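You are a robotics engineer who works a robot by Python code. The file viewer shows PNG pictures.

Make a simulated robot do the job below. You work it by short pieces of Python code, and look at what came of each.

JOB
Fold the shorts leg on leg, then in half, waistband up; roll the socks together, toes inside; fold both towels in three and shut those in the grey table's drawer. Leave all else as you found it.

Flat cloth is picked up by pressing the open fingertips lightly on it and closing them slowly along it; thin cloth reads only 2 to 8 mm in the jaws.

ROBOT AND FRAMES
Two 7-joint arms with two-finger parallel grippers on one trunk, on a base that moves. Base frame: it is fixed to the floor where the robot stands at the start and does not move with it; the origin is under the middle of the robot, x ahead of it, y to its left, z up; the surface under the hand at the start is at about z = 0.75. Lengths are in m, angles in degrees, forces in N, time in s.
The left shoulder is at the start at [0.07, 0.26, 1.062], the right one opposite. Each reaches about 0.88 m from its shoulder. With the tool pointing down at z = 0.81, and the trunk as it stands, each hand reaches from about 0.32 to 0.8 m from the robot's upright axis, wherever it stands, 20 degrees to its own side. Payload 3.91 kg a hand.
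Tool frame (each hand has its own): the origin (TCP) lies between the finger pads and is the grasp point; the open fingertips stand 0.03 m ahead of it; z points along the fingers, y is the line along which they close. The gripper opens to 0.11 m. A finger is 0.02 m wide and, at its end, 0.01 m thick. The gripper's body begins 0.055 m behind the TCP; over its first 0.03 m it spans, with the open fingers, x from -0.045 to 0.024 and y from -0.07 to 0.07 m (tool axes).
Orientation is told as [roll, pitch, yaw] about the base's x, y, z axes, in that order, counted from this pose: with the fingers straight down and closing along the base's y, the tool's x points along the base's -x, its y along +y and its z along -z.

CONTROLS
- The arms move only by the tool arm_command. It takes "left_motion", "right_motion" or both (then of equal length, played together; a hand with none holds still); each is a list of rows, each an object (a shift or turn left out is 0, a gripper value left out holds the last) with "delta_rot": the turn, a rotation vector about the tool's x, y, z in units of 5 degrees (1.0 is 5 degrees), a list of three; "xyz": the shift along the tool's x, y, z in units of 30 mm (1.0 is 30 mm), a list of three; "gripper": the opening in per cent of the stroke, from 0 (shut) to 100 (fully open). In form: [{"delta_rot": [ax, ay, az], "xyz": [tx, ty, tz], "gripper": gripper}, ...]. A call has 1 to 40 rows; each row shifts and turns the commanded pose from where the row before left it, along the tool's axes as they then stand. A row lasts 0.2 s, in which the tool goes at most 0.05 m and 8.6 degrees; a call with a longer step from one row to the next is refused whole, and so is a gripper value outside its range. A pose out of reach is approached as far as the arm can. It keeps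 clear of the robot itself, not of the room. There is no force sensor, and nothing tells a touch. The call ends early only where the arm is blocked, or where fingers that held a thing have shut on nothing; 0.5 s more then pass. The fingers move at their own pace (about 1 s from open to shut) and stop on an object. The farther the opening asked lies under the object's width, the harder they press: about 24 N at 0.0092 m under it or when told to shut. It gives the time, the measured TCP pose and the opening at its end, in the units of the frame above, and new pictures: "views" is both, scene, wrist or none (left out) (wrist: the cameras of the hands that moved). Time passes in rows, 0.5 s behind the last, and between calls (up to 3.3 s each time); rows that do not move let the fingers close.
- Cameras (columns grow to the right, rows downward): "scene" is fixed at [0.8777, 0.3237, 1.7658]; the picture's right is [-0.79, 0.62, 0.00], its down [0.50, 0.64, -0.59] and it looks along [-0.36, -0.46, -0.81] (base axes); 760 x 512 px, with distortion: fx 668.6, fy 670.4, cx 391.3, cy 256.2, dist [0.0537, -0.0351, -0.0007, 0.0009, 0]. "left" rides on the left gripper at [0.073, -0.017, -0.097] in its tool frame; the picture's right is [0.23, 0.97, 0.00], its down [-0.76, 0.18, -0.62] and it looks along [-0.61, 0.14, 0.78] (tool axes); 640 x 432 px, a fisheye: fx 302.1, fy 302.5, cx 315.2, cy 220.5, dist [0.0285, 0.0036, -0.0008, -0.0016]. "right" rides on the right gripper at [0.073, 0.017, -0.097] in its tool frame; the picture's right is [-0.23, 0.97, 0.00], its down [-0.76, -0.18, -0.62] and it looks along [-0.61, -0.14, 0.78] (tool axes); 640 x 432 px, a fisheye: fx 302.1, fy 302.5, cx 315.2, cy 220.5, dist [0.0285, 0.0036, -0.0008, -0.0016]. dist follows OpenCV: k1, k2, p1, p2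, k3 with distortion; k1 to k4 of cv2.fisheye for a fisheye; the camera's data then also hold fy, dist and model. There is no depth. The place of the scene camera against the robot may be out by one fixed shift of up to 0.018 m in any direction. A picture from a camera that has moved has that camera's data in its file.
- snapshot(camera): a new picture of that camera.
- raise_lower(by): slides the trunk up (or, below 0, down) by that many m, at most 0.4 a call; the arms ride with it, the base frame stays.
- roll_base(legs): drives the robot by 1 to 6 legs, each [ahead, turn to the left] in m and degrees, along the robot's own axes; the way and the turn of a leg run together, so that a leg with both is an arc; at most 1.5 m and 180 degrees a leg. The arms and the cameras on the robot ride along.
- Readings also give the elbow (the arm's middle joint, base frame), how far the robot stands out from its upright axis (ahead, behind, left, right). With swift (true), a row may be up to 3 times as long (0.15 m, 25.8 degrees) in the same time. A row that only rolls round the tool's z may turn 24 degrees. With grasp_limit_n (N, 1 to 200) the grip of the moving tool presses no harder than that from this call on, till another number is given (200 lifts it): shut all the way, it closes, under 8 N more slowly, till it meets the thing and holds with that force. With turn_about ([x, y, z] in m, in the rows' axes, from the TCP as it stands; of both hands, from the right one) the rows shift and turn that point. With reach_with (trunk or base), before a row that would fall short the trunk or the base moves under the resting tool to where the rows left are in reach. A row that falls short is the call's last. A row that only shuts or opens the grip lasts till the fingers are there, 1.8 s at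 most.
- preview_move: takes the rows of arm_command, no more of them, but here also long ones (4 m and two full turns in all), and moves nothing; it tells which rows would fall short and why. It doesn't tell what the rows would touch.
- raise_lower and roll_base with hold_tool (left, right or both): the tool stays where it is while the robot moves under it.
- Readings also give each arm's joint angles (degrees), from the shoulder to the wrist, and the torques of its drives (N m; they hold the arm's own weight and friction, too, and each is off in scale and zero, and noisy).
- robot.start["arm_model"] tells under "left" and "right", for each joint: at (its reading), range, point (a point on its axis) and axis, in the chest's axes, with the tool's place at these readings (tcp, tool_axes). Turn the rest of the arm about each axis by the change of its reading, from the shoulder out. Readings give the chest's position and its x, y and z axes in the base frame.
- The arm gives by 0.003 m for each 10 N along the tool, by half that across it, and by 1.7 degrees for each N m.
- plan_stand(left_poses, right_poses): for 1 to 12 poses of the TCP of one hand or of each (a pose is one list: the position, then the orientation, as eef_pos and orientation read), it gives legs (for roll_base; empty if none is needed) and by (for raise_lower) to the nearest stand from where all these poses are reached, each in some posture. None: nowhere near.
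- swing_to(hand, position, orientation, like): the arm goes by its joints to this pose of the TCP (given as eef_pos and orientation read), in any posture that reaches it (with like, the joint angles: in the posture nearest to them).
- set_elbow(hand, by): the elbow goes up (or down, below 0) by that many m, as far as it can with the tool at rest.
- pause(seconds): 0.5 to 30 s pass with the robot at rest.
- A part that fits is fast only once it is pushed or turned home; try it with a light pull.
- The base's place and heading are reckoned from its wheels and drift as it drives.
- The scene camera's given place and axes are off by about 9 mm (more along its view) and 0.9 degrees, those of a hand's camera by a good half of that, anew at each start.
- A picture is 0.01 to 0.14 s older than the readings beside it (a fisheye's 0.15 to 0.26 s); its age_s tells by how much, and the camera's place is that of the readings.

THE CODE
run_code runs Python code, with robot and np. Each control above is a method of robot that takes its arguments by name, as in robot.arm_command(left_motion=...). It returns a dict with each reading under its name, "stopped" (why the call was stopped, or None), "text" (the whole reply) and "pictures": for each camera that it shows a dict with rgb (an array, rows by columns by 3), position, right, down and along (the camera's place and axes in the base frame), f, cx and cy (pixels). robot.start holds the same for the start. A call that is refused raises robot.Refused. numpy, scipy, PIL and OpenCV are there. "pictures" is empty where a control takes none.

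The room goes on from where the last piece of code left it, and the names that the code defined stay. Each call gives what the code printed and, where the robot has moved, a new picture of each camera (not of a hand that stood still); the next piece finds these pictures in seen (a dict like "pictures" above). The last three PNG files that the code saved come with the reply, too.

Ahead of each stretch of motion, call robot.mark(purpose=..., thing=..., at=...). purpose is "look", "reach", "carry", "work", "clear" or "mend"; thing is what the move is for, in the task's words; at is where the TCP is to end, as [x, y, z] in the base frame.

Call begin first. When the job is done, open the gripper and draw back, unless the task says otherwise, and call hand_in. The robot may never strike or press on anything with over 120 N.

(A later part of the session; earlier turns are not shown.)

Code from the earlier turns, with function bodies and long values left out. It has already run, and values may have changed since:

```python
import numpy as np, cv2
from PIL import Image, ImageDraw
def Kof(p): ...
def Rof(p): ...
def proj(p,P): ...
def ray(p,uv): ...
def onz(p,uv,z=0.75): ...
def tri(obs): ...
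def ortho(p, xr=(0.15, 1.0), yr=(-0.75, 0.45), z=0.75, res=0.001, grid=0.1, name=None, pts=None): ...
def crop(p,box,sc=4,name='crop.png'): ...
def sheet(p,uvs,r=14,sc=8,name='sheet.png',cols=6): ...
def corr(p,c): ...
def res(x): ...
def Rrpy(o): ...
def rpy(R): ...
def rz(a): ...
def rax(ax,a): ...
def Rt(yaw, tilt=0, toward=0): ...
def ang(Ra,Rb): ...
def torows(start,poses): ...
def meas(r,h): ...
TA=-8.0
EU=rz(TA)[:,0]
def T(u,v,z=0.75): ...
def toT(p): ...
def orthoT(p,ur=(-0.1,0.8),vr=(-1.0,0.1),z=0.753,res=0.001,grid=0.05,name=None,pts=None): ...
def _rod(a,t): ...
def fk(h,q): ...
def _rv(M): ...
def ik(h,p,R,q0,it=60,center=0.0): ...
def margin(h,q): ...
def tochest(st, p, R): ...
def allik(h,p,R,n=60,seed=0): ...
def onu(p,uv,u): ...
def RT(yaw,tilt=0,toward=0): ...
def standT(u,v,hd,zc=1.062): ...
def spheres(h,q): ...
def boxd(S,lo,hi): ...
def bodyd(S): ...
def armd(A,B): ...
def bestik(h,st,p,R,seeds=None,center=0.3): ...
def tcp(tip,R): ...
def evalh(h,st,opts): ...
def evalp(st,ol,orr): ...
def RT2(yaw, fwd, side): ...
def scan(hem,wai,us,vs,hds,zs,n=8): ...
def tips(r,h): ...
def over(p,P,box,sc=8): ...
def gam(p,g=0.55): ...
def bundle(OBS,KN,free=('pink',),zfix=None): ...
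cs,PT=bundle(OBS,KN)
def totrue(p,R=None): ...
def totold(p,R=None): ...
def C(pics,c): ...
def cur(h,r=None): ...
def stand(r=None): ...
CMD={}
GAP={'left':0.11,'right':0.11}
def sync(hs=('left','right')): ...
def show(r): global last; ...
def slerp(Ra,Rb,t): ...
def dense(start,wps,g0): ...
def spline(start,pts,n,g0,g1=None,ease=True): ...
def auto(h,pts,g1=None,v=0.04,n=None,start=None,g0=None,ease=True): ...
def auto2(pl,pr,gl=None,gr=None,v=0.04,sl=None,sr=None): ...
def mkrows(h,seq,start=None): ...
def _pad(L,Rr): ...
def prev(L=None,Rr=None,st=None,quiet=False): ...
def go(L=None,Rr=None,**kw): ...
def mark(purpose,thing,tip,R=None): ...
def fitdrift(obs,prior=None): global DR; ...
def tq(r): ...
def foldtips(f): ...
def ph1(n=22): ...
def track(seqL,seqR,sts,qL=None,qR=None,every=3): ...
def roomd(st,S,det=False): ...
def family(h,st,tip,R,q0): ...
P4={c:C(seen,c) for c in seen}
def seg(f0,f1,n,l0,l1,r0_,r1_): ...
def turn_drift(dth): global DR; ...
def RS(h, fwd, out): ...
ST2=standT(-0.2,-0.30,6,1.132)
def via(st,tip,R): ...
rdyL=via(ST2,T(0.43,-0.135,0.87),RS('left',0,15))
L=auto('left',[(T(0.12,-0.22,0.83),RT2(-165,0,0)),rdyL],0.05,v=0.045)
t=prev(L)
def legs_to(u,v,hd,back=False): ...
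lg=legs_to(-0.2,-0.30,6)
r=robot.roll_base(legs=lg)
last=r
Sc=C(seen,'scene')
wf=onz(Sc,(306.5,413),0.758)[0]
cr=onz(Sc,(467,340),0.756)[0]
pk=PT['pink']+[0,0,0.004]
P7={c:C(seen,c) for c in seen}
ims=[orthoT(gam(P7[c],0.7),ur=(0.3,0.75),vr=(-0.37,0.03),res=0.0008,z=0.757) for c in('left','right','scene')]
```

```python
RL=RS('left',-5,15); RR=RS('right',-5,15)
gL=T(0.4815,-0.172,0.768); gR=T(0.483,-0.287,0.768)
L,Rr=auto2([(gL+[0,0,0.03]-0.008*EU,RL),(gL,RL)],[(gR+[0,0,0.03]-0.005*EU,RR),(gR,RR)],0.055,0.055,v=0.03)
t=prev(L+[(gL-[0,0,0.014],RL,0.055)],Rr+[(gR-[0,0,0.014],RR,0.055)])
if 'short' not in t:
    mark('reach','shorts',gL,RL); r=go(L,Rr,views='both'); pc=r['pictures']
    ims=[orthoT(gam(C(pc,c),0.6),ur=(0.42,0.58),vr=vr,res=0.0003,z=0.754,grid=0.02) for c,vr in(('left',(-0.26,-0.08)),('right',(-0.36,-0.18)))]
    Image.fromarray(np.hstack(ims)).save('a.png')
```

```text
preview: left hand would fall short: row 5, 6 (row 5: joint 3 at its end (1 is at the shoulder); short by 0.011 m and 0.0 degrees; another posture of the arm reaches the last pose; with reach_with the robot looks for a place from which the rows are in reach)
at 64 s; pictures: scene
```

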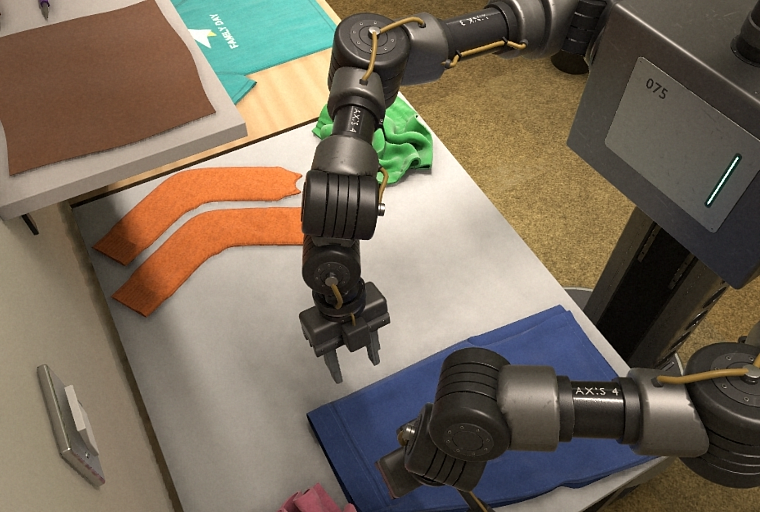

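```python
st=stand()
for dz,fw,out in((0,-3,15),(0,0,15),(0,-3,25),(-0.04,-4,18),(-0.07,-4,18)):
    s2=(st[0],st[1],st[2],st[3]+dz)
    RL=RS('left',fw,out); RR=RS('right',fw,15)
    L,Rr=auto2([(gL+[0,0,0.03]-0.008*EU,RL),(gL,RL)],[(gR+[0,0,0.03]-0.005*EU,RR),(gR,RR)],0.055,0.055,v=0.03)
    print(dz,fw,out,[q.round(0) for q in bestik('left',s2,tcp(gL-[0,0,0.014],RL),RL)]); prev(L+[(gL-[0,0,0.014],RL,0.055)],Rr+[(gR-[0,0,0.014],RR,0.055)],s2)
```

```text
0 -3 15 []
preview: left hand would fall short: row 7 (row 7: joint 3 at its end (1 is at the shoulder); short by 0.014 m and 0.0 degrees; another posture of the arm reaches the last pose; with reach_with the robot looks for a place from which the rows are in reach)
0 0 15 [array([  87.,   -9., -140.,   26.,  -44.,   51.,   55.])]
preview: every row is in reach
0 -3 25 [array([  85.,   -5., -139.,   24.,  -33.,   60.,   60.])]
preview: every row is in reach
-0.04 -4 18 [array([  91.,   -9., -145.,   26.,  -37.,   62.,   62.])]
preview: every row is in reach
-0.07 -4 18 [array([  94.,   -8., -143.,   29.,  -41.,   62.,   60.])]
preview: every row is in reach
at 64 s; pictures: scene
```

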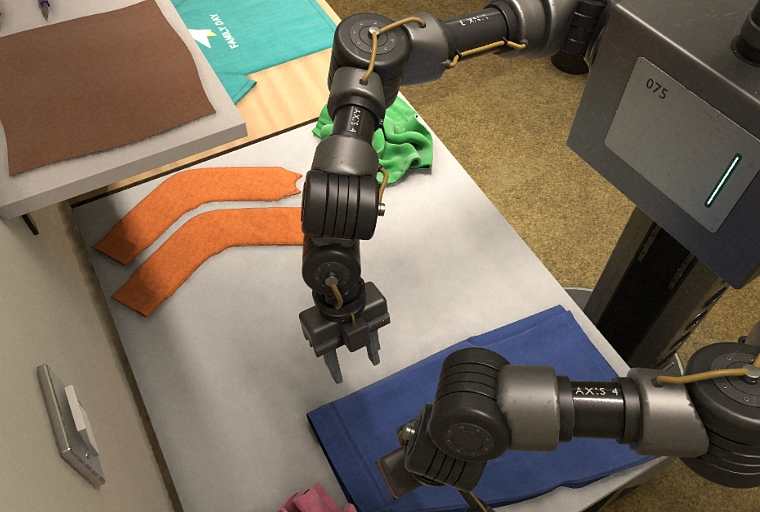

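```python
RL=RS('left',-3,24); RR=RS('right',-5,15)
gL=T(0.4815,-0.174,0.769); gR=T(0.483,-0.287,0.768)
L,Rr=auto2([(gL+[0,0,0.03]-0.008*EU,RL),(gL,RL)],[(gR+[0,0,0.03]-0.005*EU,RR),(gR,RR)],0.055,0.055,v=0.03)
t=prev(L+[(gL-[0,0,0.014],RL,0.055)],Rr+[(gR-[0,0,0.014],RR,0.055)])
if 'short' not in t:
    mark('reach','shorts',gL,RL); r=go(L,Rr,views='both'); pc=r['pictures']
    ims=[orthoT(gam(C(pc,c),0.6),ur=(0.42,0.58),vr=vr,res=0.0003,z=0.754,grid=0.02) for c,vr in(('left',(-0.26,-0.08)),('right',(-0.36,-0.18)))]
    Image.fromarray(np.hstack(ims)).save('a.png')
```

```text
preview: every row is in reach
t 65.9 stopped None | standT [-0.207 -0.283  1.132] 4.3
  left tip [ 0.481 -0.174  0.769] err [-0.4 -0.3  0.4] 0.4 rpyT [ -3. -24. -88.] gap 0.0532 q [85, -8, -138, 18, -43, 61, 52]
  right tip [ 0.482 -0.287  0.768] err [-0.5  0.1  0.1] 0.1 rpyT [  5. -15.  89.] gap 0.055 q [86, -12, -142, 19, -48, 59, 62]
at 66 s; pictures: scene, right, left, a.png
```

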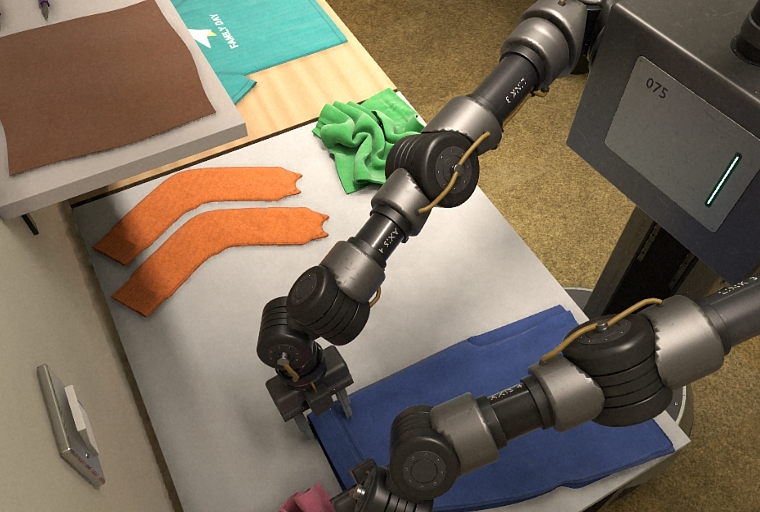

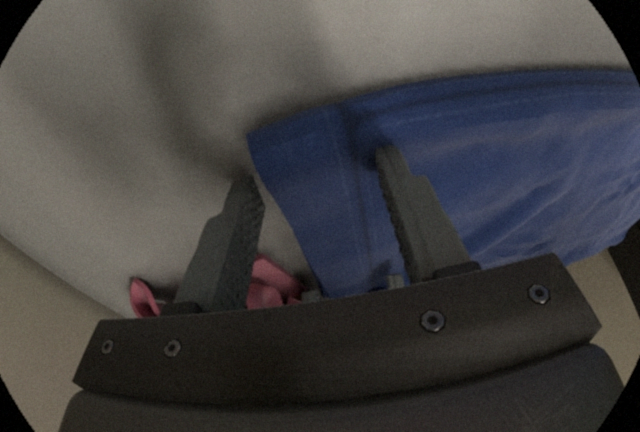

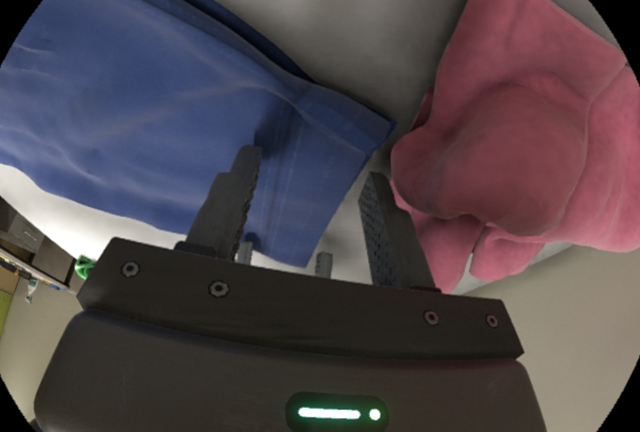

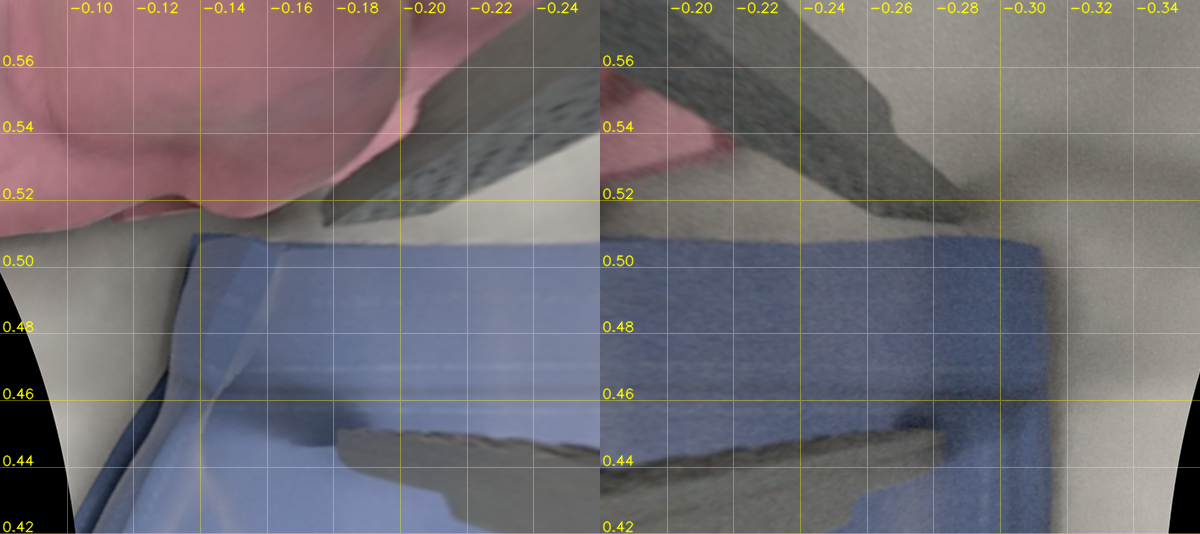

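```python
gL=T(0.483,-0.174,0.7545); gR=T(0.4845,-0.287,0.754)
mark('reach','shorts',gL,RL)
r=go(dense(CMD['left'],[(gL,None,None,3)],GAP['left']),dense(CMD['right'],[(gR,None,None,3)],GAP['right']))
eL=cur('left')[0][2]-gL[2]; eR=cur('right')[0][2]-gR[2]
if 0.0005<eL<0.004 and 0.0005<eR<0.004:
    mark('work','shorts',gL-0.022*EU,RL)
    r=go(dense(CMD['left'],[(gL-0.022*EU+[0,0,0.001],None,0,8),(None,None,0,1)],GAP['left']),dense(CMD['right'],[(gR-0.022*EU+[0,0,0.001],None,0,8),(None,None,0,1)],GAP['right']))
```

```text
t 67.0 stopped None | standT [-0.207 -0.283  1.131] 4.3
  left tip [ 0.483 -0.174  0.757] err [-0.4  0.1  2.1] 0.3 rpyT [ -3. -24. -88.] gap 0.0532 q [84, -8, -141, 18, -36, 62, 57]
  right tip [ 0.484 -0.287  0.756] err [-0.4 -0.5  2.4] 0.1 rpyT [  5. -15.  89.] gap 0.055 q [86, -12, -145, 21, -42, 59, 67]
t 69.1 stopped None | standT [-0.207 -0.283  1.131] 4.3
  left tip [ 0.461 -0.174  0.76 ] err [ 0.4 -0.   4.9] 0.4 rpyT [ -3. -24. -89.] gap 0.0075 q [87, -1, -124, 32, -50, 47, 46]
  right tip [ 0.463 -0.286  0.76 ] err [0.9 0.9 5.2] 0.5 rpyT [  5. -15.  89.] gap 0.0077 q [89, -6, -128, 34, -53, 42, 60]
at 69 s; pictures: scene, right, left
```

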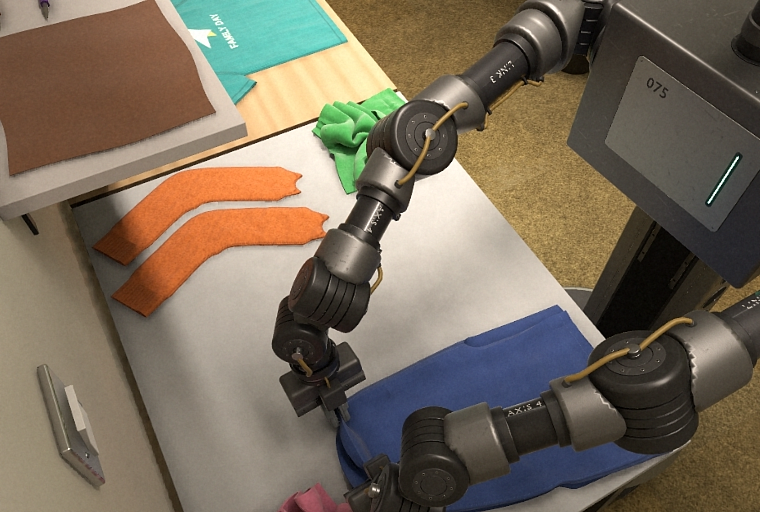

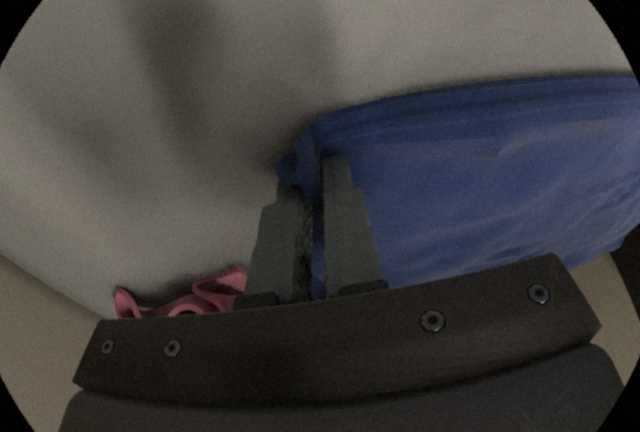

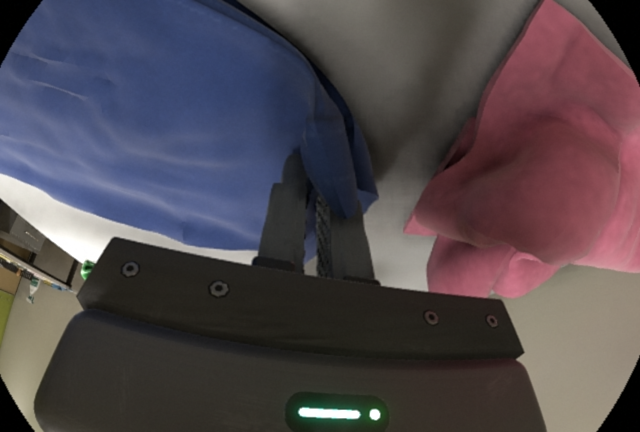

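```python
crop(gam(seen['scene'],0.55),(290,370,430,512),7,'a.png'); crop(gam(seen['left'],0.5),(240,40,440,280),4.5,'b.png'); crop(gam(seen['right'],0.45),(220,90,400,310),4.5,'c.png');
```

```text
at 69 s; pictures: a.png, b.png, c.png
```

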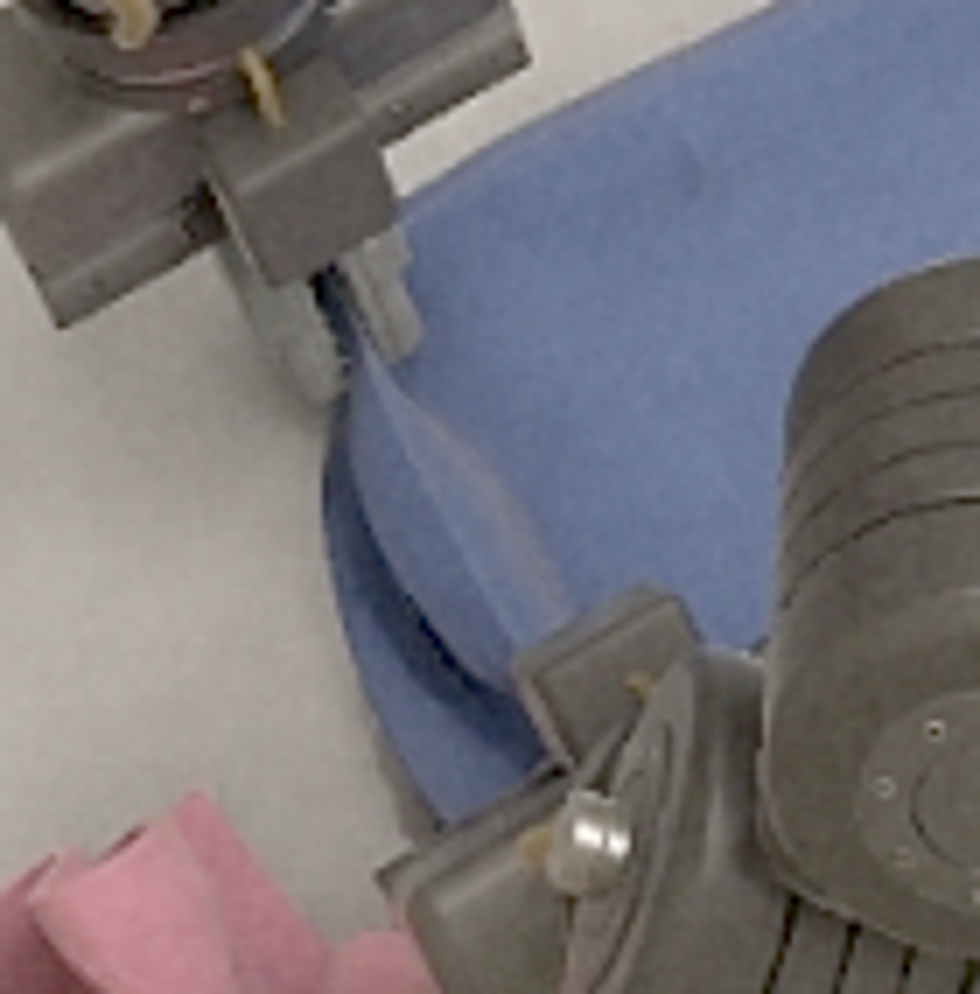

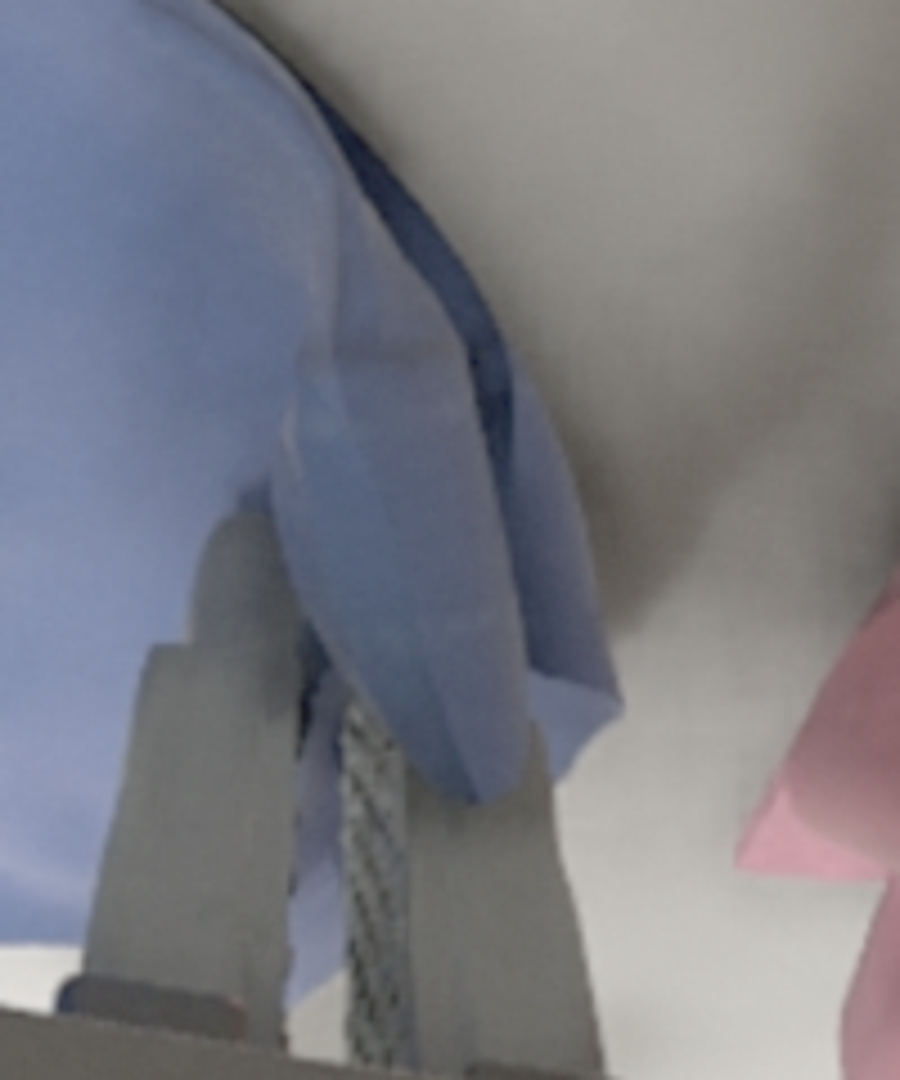

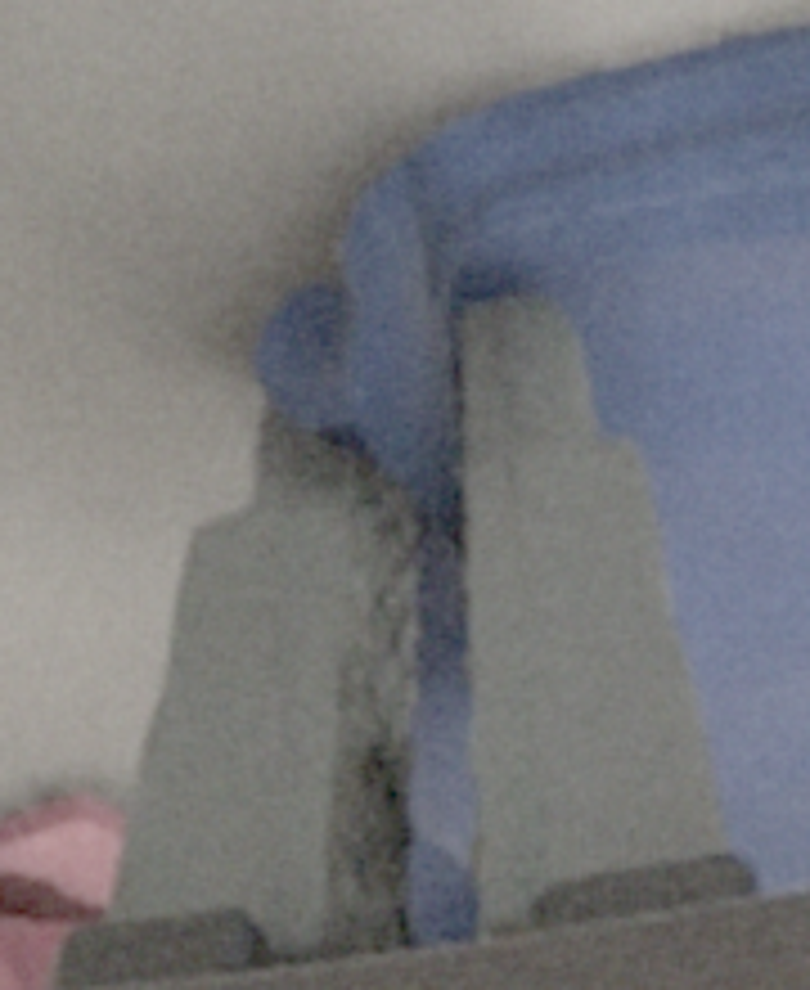

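```python
def pair(u,z,fw,vl=-0.174,vr=-0.287,ol=15,orr=15): return (T(u,vl,z),RS('left',fw,ol)),(T(u,vr,z),RS('right',fw,orr))
ws=[pair(0.45,0.775,-4,ol=23),pair(0.36,0.86,-8,ol=19),pair(0.285,0.925,-10)]
L,Rr=auto2([w[0] for w in ws],[w[1] for w in ws],v=0.03)
t=prev(L,Rr)
if 'short' not in t:
    mark('work','shorts',*L[-1][:2]); r=go(L,Rr)
```

```text
preview: every row is in reach
t 72.5 stopped None | standT [-0.207 -0.283  1.13 ] 4.3
  left tip [ 0.285 -0.174  0.925] err [-0.2  0.   0.1] 0.2 rpyT [-10. -15. -88.] gap 0.007 q [107, 19, -103, 96, -69, 29, 78]
  right tip [ 0.285 -0.287  0.925] err [-0.2  0.1  0.1] 0.3 rpyT [ 11. -15.  87.] gap 0.0064 q [105, 16, -99, 98, -68, 24, 92]
at 73 s; pictures: scene, right, left
```

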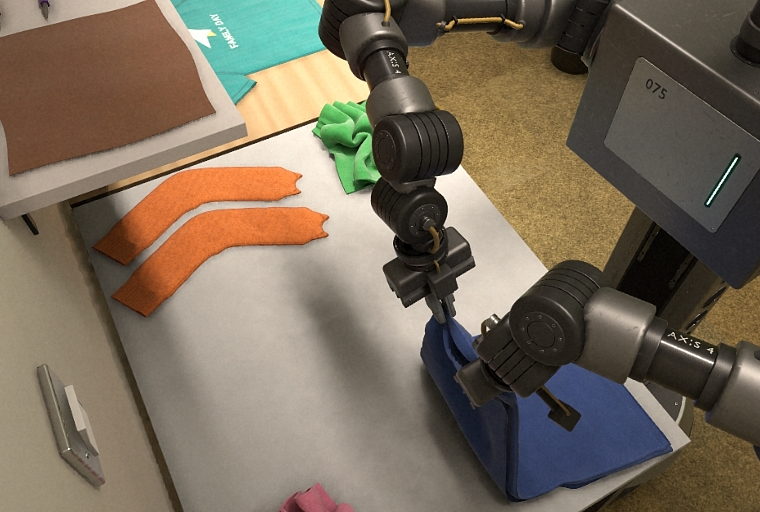

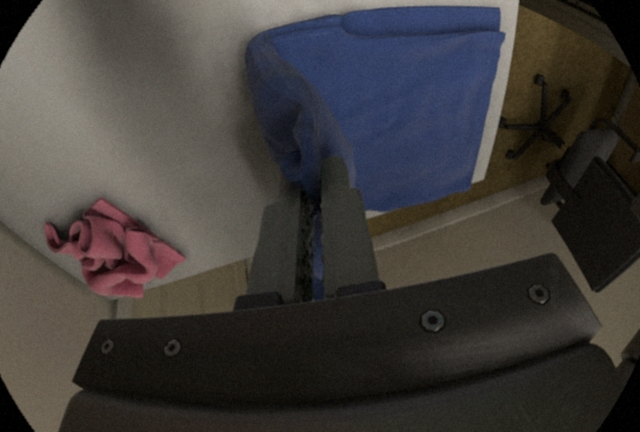

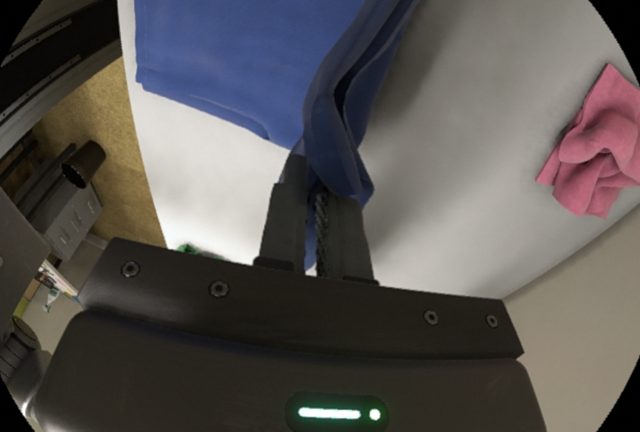

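```python
ws=[pair(0.255,0.922,-10),pair(0.175,0.85,-10,vl=-0.171,vr=-0.284),pair(0.102,0.784,-10,vl=-0.168,vr=-0.281)]
L,Rr=auto2([w[0] for w in ws],[w[1] for w in ws],v=0.028)
w2=pair(0.0,0.785,-28,vl=-0.168,vr=-0.281)
t=prev(L+[(*w2[0],0.03)],Rr+[(*w2[1],0.03)])
if 'short' not in t:
    mark('work','shorts',*L[-1][:2]); r=go(L,Rr,views='both'); pc=r['pictures']
    ims=[orthoT(gam(C(pc,c),0.6),ur=(-0.03,0.35),vr=(-0.36,0.04),res=0.0008,z=0.762) for c in('left','right','scene')]
    Image.fromarray(np.hstack(ims)).save('a.png')
```

```text
preview: every row is in reach
t 76.3 stopped None | standT [-0.207 -0.283  1.132] 4.3
  left tip [ 0.101 -0.168  0.784] err [-0.7 -0.3  0.4] 0.2 rpyT [-10. -15. -87.] gap 0.007 q [88, 25, -105, 133, -63, -5, 102]
  right tip [ 0.102 -0.281  0.784] err [-0.4  0.1  0.3] 0.1 rpyT [ 10. -15.  87.] gap 0.0066 q [88, 11, -103, 129, -62, -10, 120]
at 76 s; pictures: scene, right, left, a.png
```

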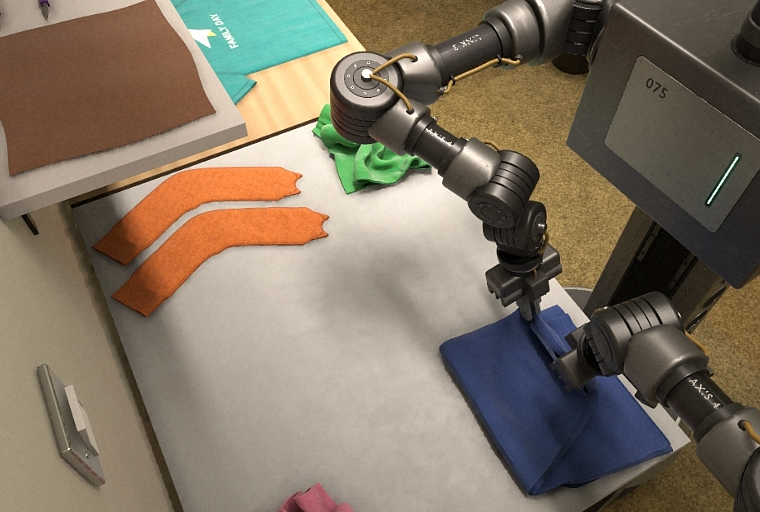

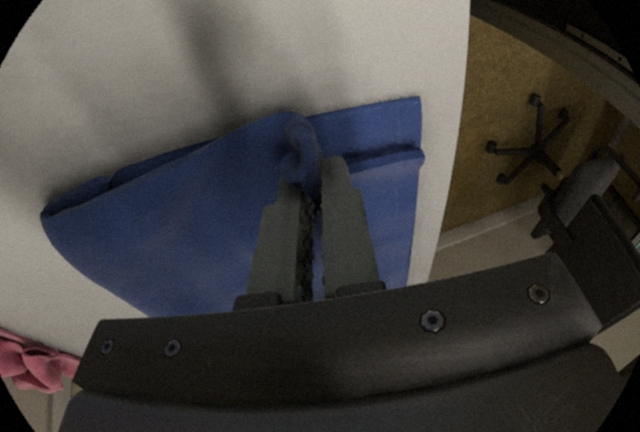

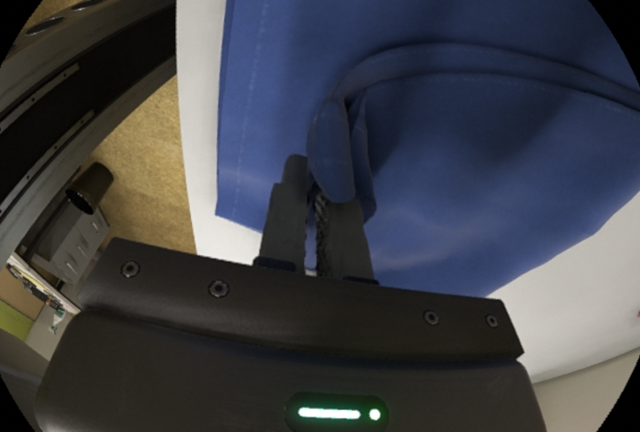

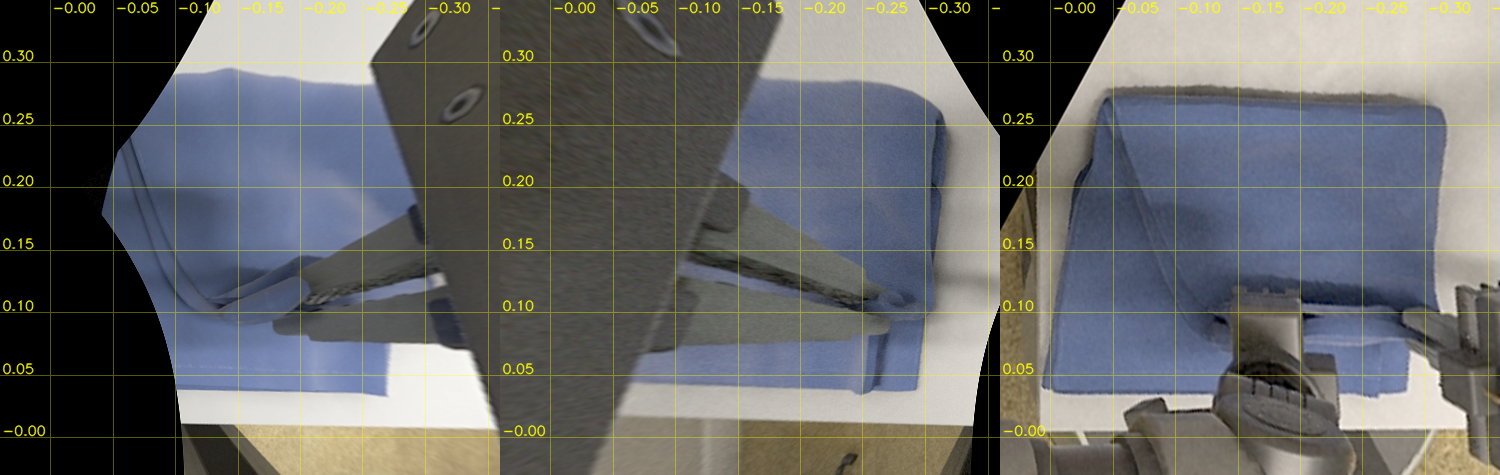

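```python
w0=pair(0.096,0.778,-12,vl=-0.168,vr=-0.281); w1=pair(0.084,0.780,-16,vl=-0.168,vr=-0.281); w2=pair(0.045,0.781,-23,vl=-0.168,vr=-0.281); w3=pair(0.0,0.782,-28,vl=-0.168,vr=-0.281)
L,Rr=[dense(CMD[h],[(*w0[i],0,2),(*w1[i],0.03,3),(*w2[i],0.03,3),(*w3[i],0.03,3)],0.0) for i,h in enumerate(('left','right'))]
t=prev(L,Rr)
if 'short' not in t:
    mark('work','shorts',*L[-1][:2]); r=go(L,Rr,views='both'); pc=r['pictures']
    ims=[orthoT(gam(C(pc,c),0.6),ur=(-0.03,0.35),vr=(-0.36,0.04),res=0.0008,z=0.762) for c in('left','right','scene')]
    Image.fromarray(np.hstack(ims)).save('a.png')
```

```text
preview: every row is in reach
t 79.1 stopped None | standT [-0.207 -0.283  1.133] 4.3
  left tip [-0.001 -0.168  0.781] err [-0.6 -0.4 -0.7] 0.1 rpyT [-29. -13. -83.] gap 0.0301 q [82, 25, -106, 138, -59, 3, 109]
  right tip [-0.001 -0.281  0.783] err [-0.7  0.1  0.7] 0.2 rpyT [ 29. -13.  83.] gap 0.0297 q [79, 11, -102, 133, -58, -3, 126]
at 79 s; pictures: scene, right, left, a.png
```

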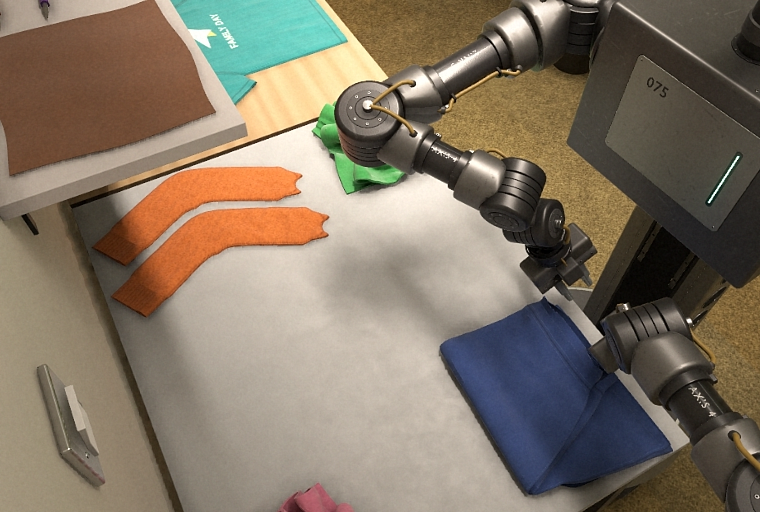

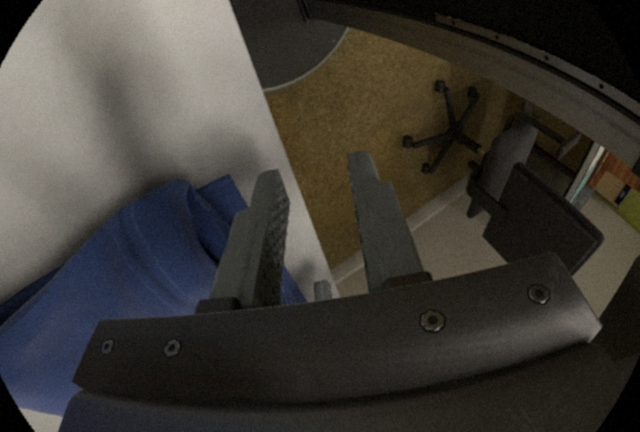

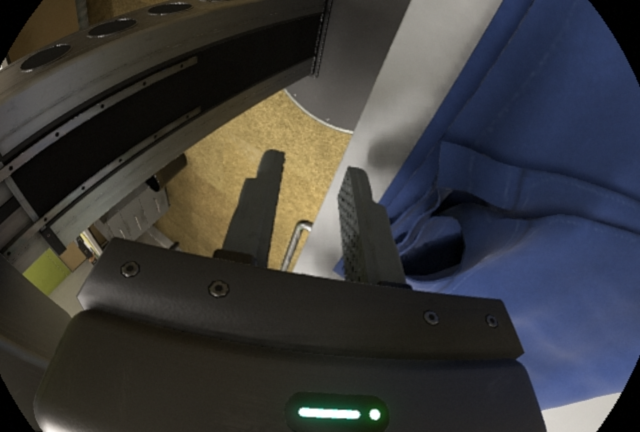

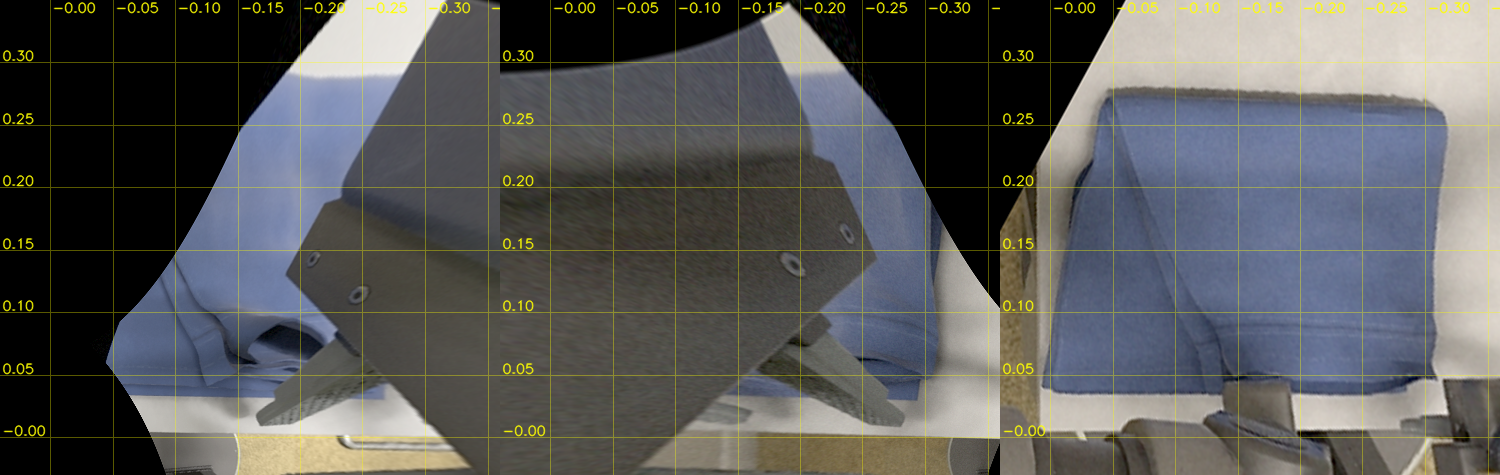

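```python
P8={c:C(seen,c) for c in seen}
crop(gam(seen['left'],0.6),(260,60,640,340),3.5,'a.png'); crop(gam(seen['scene'],0.6),(420,270,700,512),4.5,'b.png'); crop(gam(seen['right'],0.45),(0,140,340,400),3.5,'c.png');
```

```text
at 79 s; pictures: a.png, b.png, c.png
```

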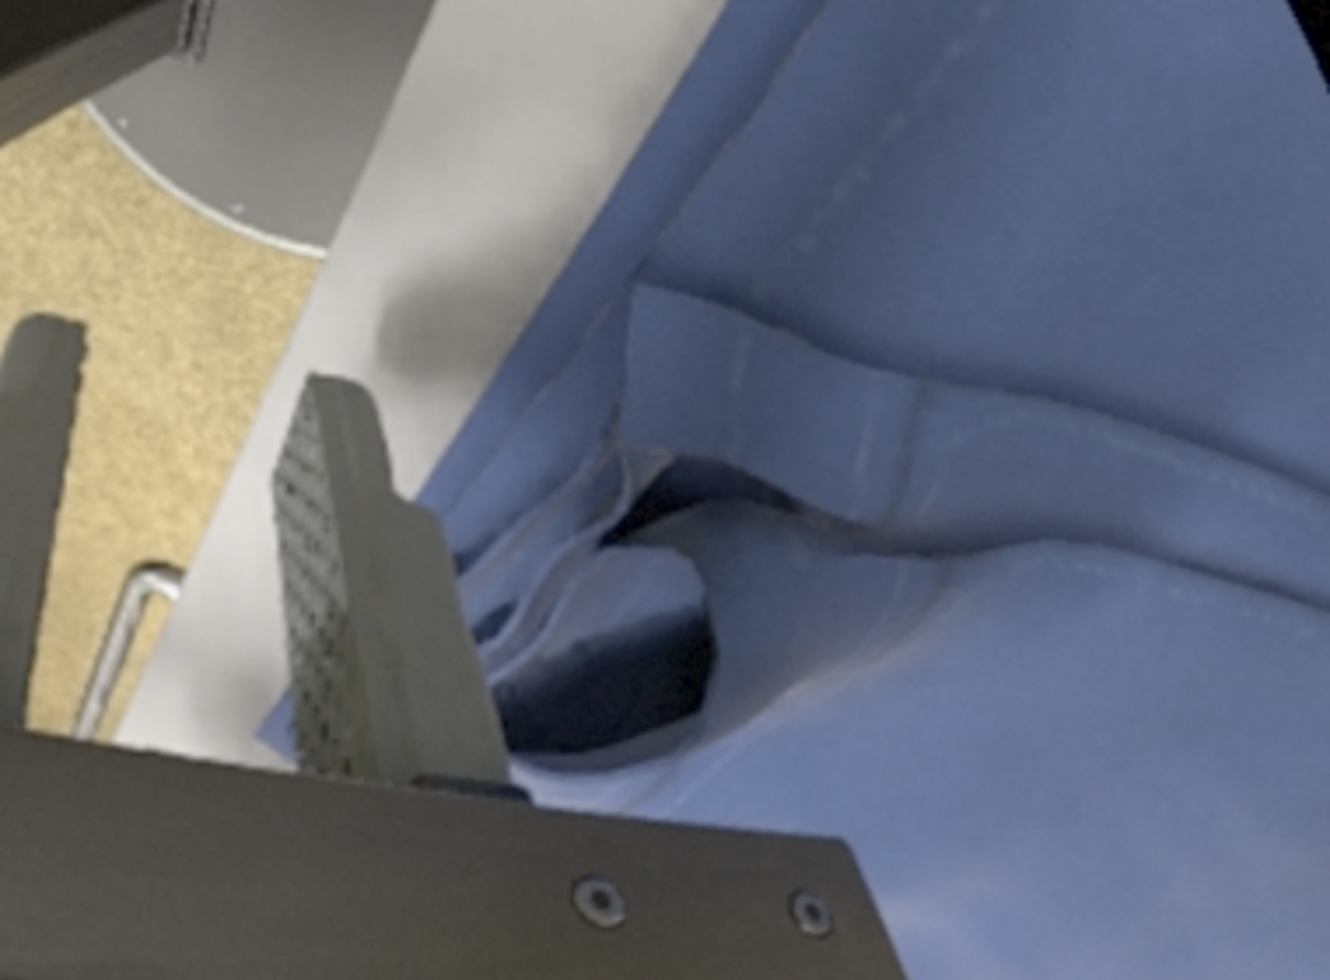

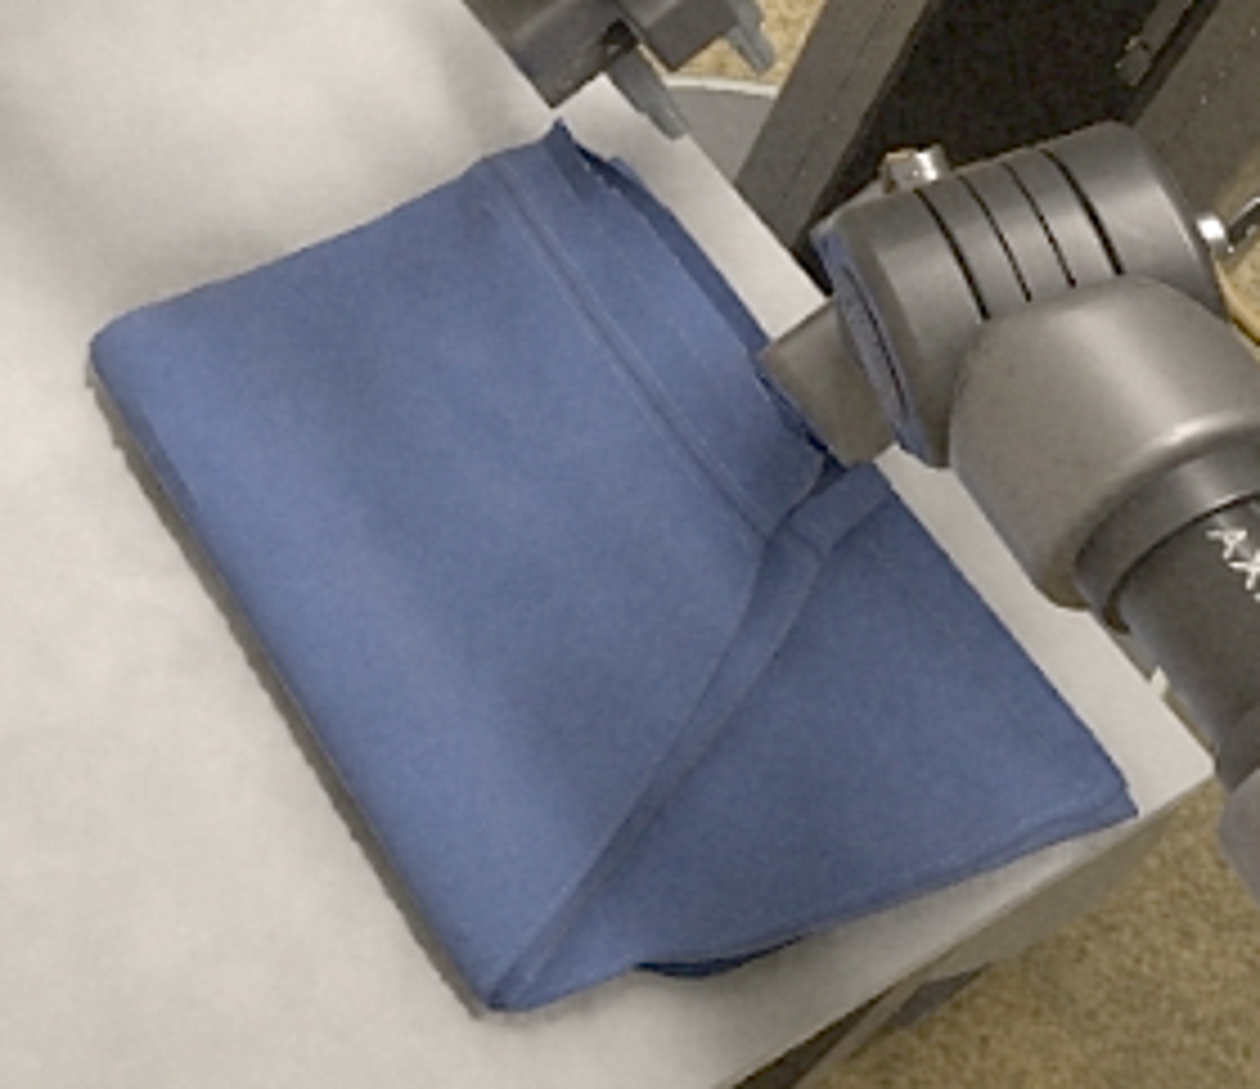

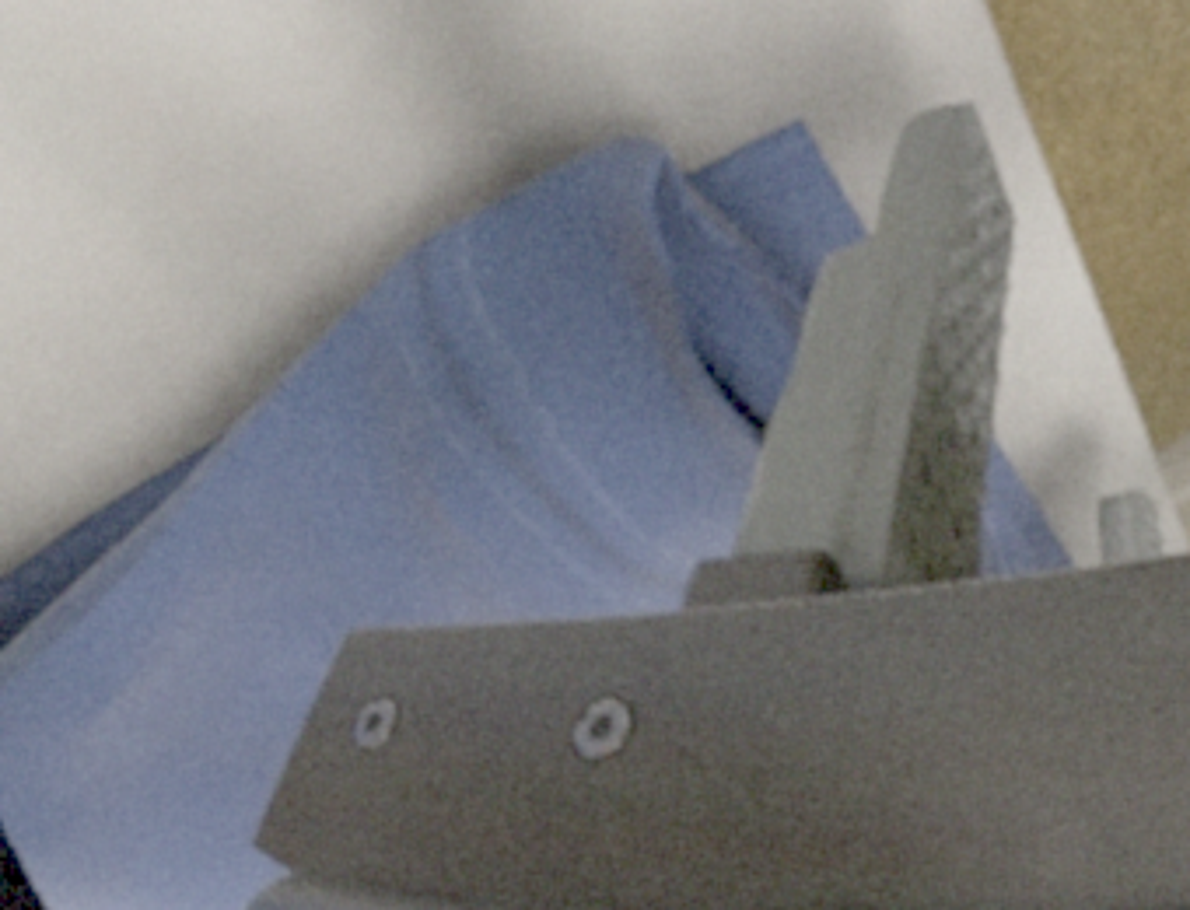

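```python
orthoT(P8['scene'],ur=(0.24,0.74),vr=(-0.93,-0.57),res=0.0005,z=0.755,grid=0.02,name='a.png')
def RH(h,phi,pitch=0,az=0):
    # level hand pointing inward along v; phi: camera angle about +v from up; pitch: tips down; az: tips toward +u
    s=-1 if h=='left' else 1
    z=np.array([0,s,0.]); x=np.array([0,0,1.]); B=np.c_[x,np.cross(z,x),z]
    return rz(TA)@rax([0,0,-s],az)@rax([-s,0,0],pitch)@rax([0,1,0],phi)@B
print((rz(-TA)@RH('left',0,20,10)).round(2),(rz(-TA)@RH('right',90,20,10)).round(2))
HS={'a':[60,30,-60,90,0,30,0],'b':[90,30,-100,90,0,40,0],'c':[30,20,-20,100,-50,20,0]}
def anyik(h,st,tip,R):
    out=[]
    for s in HS.values():
        for j7 in(-100,0,100):
            q=bestik(h,st,tcp(tip,R),R,seeds=[s[:6]+[j7]])
            if q: out.append((min(margin(h,q[0]).min()/300,bodyd(spheres(h,q[0]))),q[0]))
    return max(out,key=lambda t:t[0]) if out else None
st=stand()
for zc in(1.13,1.25):
  for u in(0.15,0.25):
    s2=(st[0],st[1],st[2],zc); print('zc',zc,'u',u)
    for nm,h,z,R in(('toes up v','right',1.22,RS('right',0,0)),('toes up 45','right',1.22,RS('right',0,45)),('toes up 70','right',1.22,RS('right',0,70)),('cuffs low','left',0.84,RH('left',0,10)),('cuffs high','left',1.24,RH('left',0,0)),('key low','right',0.88,RH('right',180,10)),('key mid0','right',1.05,RH('right',0,0)),('cuff mid240','left',1.1,RH('left',240,0))):
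        r=anyik(h,s2,T(u,-0.27,z),R); print('   ',nm,'--' if r is None else (round(r[0],3),r[1].round(0)))
```

```text
[[ 0.06 -0.98  0.16]
 [-0.34 -0.17 -0.93]
 [ 0.94  0.   -0.34]] [[ 0.98 -0.06  0.16]
 [-0.17 -0.34  0.93]
 [ 0.   -0.94 -0.34]]
zc 1.13 u 0.15
    toes up v (np.float64(0.042), array([ 157.,    3., -105.,   95.,  -69.,   66.,  101.]))
    toes up 45 (np.float64(0.068), array([123.,  34., -66., 124., -58.,  30., 127.]))
    toes up 70 (np.float64(0.025), array([116.,  48., -75., 136., -29.,  11., 125.]))
    cuffs low (np.float64(0.08), array([  27.,   35.,  -48.,  120.,  -44.,    7., -135.]))
    cuffs high (np.float64(0.03), array([103.,  46., -80., 135.,  -5.,   6., -70.]))
    key low (np.float64(0.042), array([ 18.,  35., -31., 131., -50.,  -1.,  53.]))
    key mid0 (np.float64(0.002), array([  71.,   53.,  -86.,  143.,   -1.,   -5., -107.]))
    cuff mid240 (np.float64(0.019), array([ 79.,  47., -82., 138.,  -6.,   3., 145.]))
zc 1.13 u 0.25
    toes up v (np.float64(0.025), array([ 155.,   -7., -126.,   77.,  -66.,   73.,   82.]))
    toes up 45 (np.float64(0.109), array([127.,  33., -84., 106., -51.,  36., 109.]))
    toes up 70 (np.float64(0.089), array([ 91.,  37., -46., 117., -57.,  18., 105.]))
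    cuffs low (np.float64(0.136), array([  65.,   37.,  -99.,  103.,   -4.,   23., -122.]))
    cuffs high (np.float64(0.099), array([ 74.,  27., -35., 114., -48.,  16., -85.]))
    key low (np.float64(0.103), array([ 31.,  34., -36., 113., -50.,   9.,  50.]))
    key mid0 (np.float64(0.066), array([  43.,   35.,  -30.,  124.,  -46.,   10., -107.]))
    cuff mid240 (np.float64(0.089), array([ 53.,  26., -31., 117., -52.,  14., 136.]))
zc 1.25 u 0.15
    toes up v (np.float64(0.052), array([140.,   6., -96., 113., -66.,  45., 119.]))
    toes up 45 (np.float64(0.022), array([122.,  37., -88., 137., -41.,  12., 125.]))
    toes up 70 --
    cuffs low (np.float64(0.117), array([  52.,   36., -110.,  102.,    7.,   21., -137.]))
    cuffs high (np.float64(0.018), array([ 85.,  47., -86., 138.,  -3.,   3., -92.]))
    key low (np.float64(0.104), array([  7.,  29., -30., 113., -53.,   6.,  27.]))
    key mid0 (np.float64(0.037), array([  50.,   51.,  -86.,  133.,   -0.,    5., -127.]))
    cuff mid240 (np.float64(0.041), array([ 30.,  31., -33., 132., -48.,   8., 124.]))
zc 1.25 u 0.25
    toes up v (np.float64(0.043), array([ 139.,    2., -110.,   95.,  -68.,   47.,   98.]))
    toes up 45 (np.float64(0.086), array([106.,  35., -74., 118., -58.,  19., 105.]))
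    toes up 70 (np.float64(0.065), array([ 71.,  37., -40., 125., -59.,   9.,  94.]))
    cuffs low (np.float64(0.118), array([  52.,   30.,  -97.,   85.,   -5.,   32., -134.]))
    cuffs high (np.float64(0.088), array([  58.,   29.,  -36.,  118.,  -47.,   15., -100.]))
    key low (np.float64(0.141), array([ 51.,  41., -94.,  99.,  -2.,  22.,  48.]))
    key mid0 (np.float64(0.096), array([  31.,   35.,  -37.,  115.,  -41.,   15., -127.]))
    cuff mid240 (np.float64(0.109), array([ 40.,  27., -36., 111., -50.,  17., 117.]))
at 79 s; pictures: a.png
```

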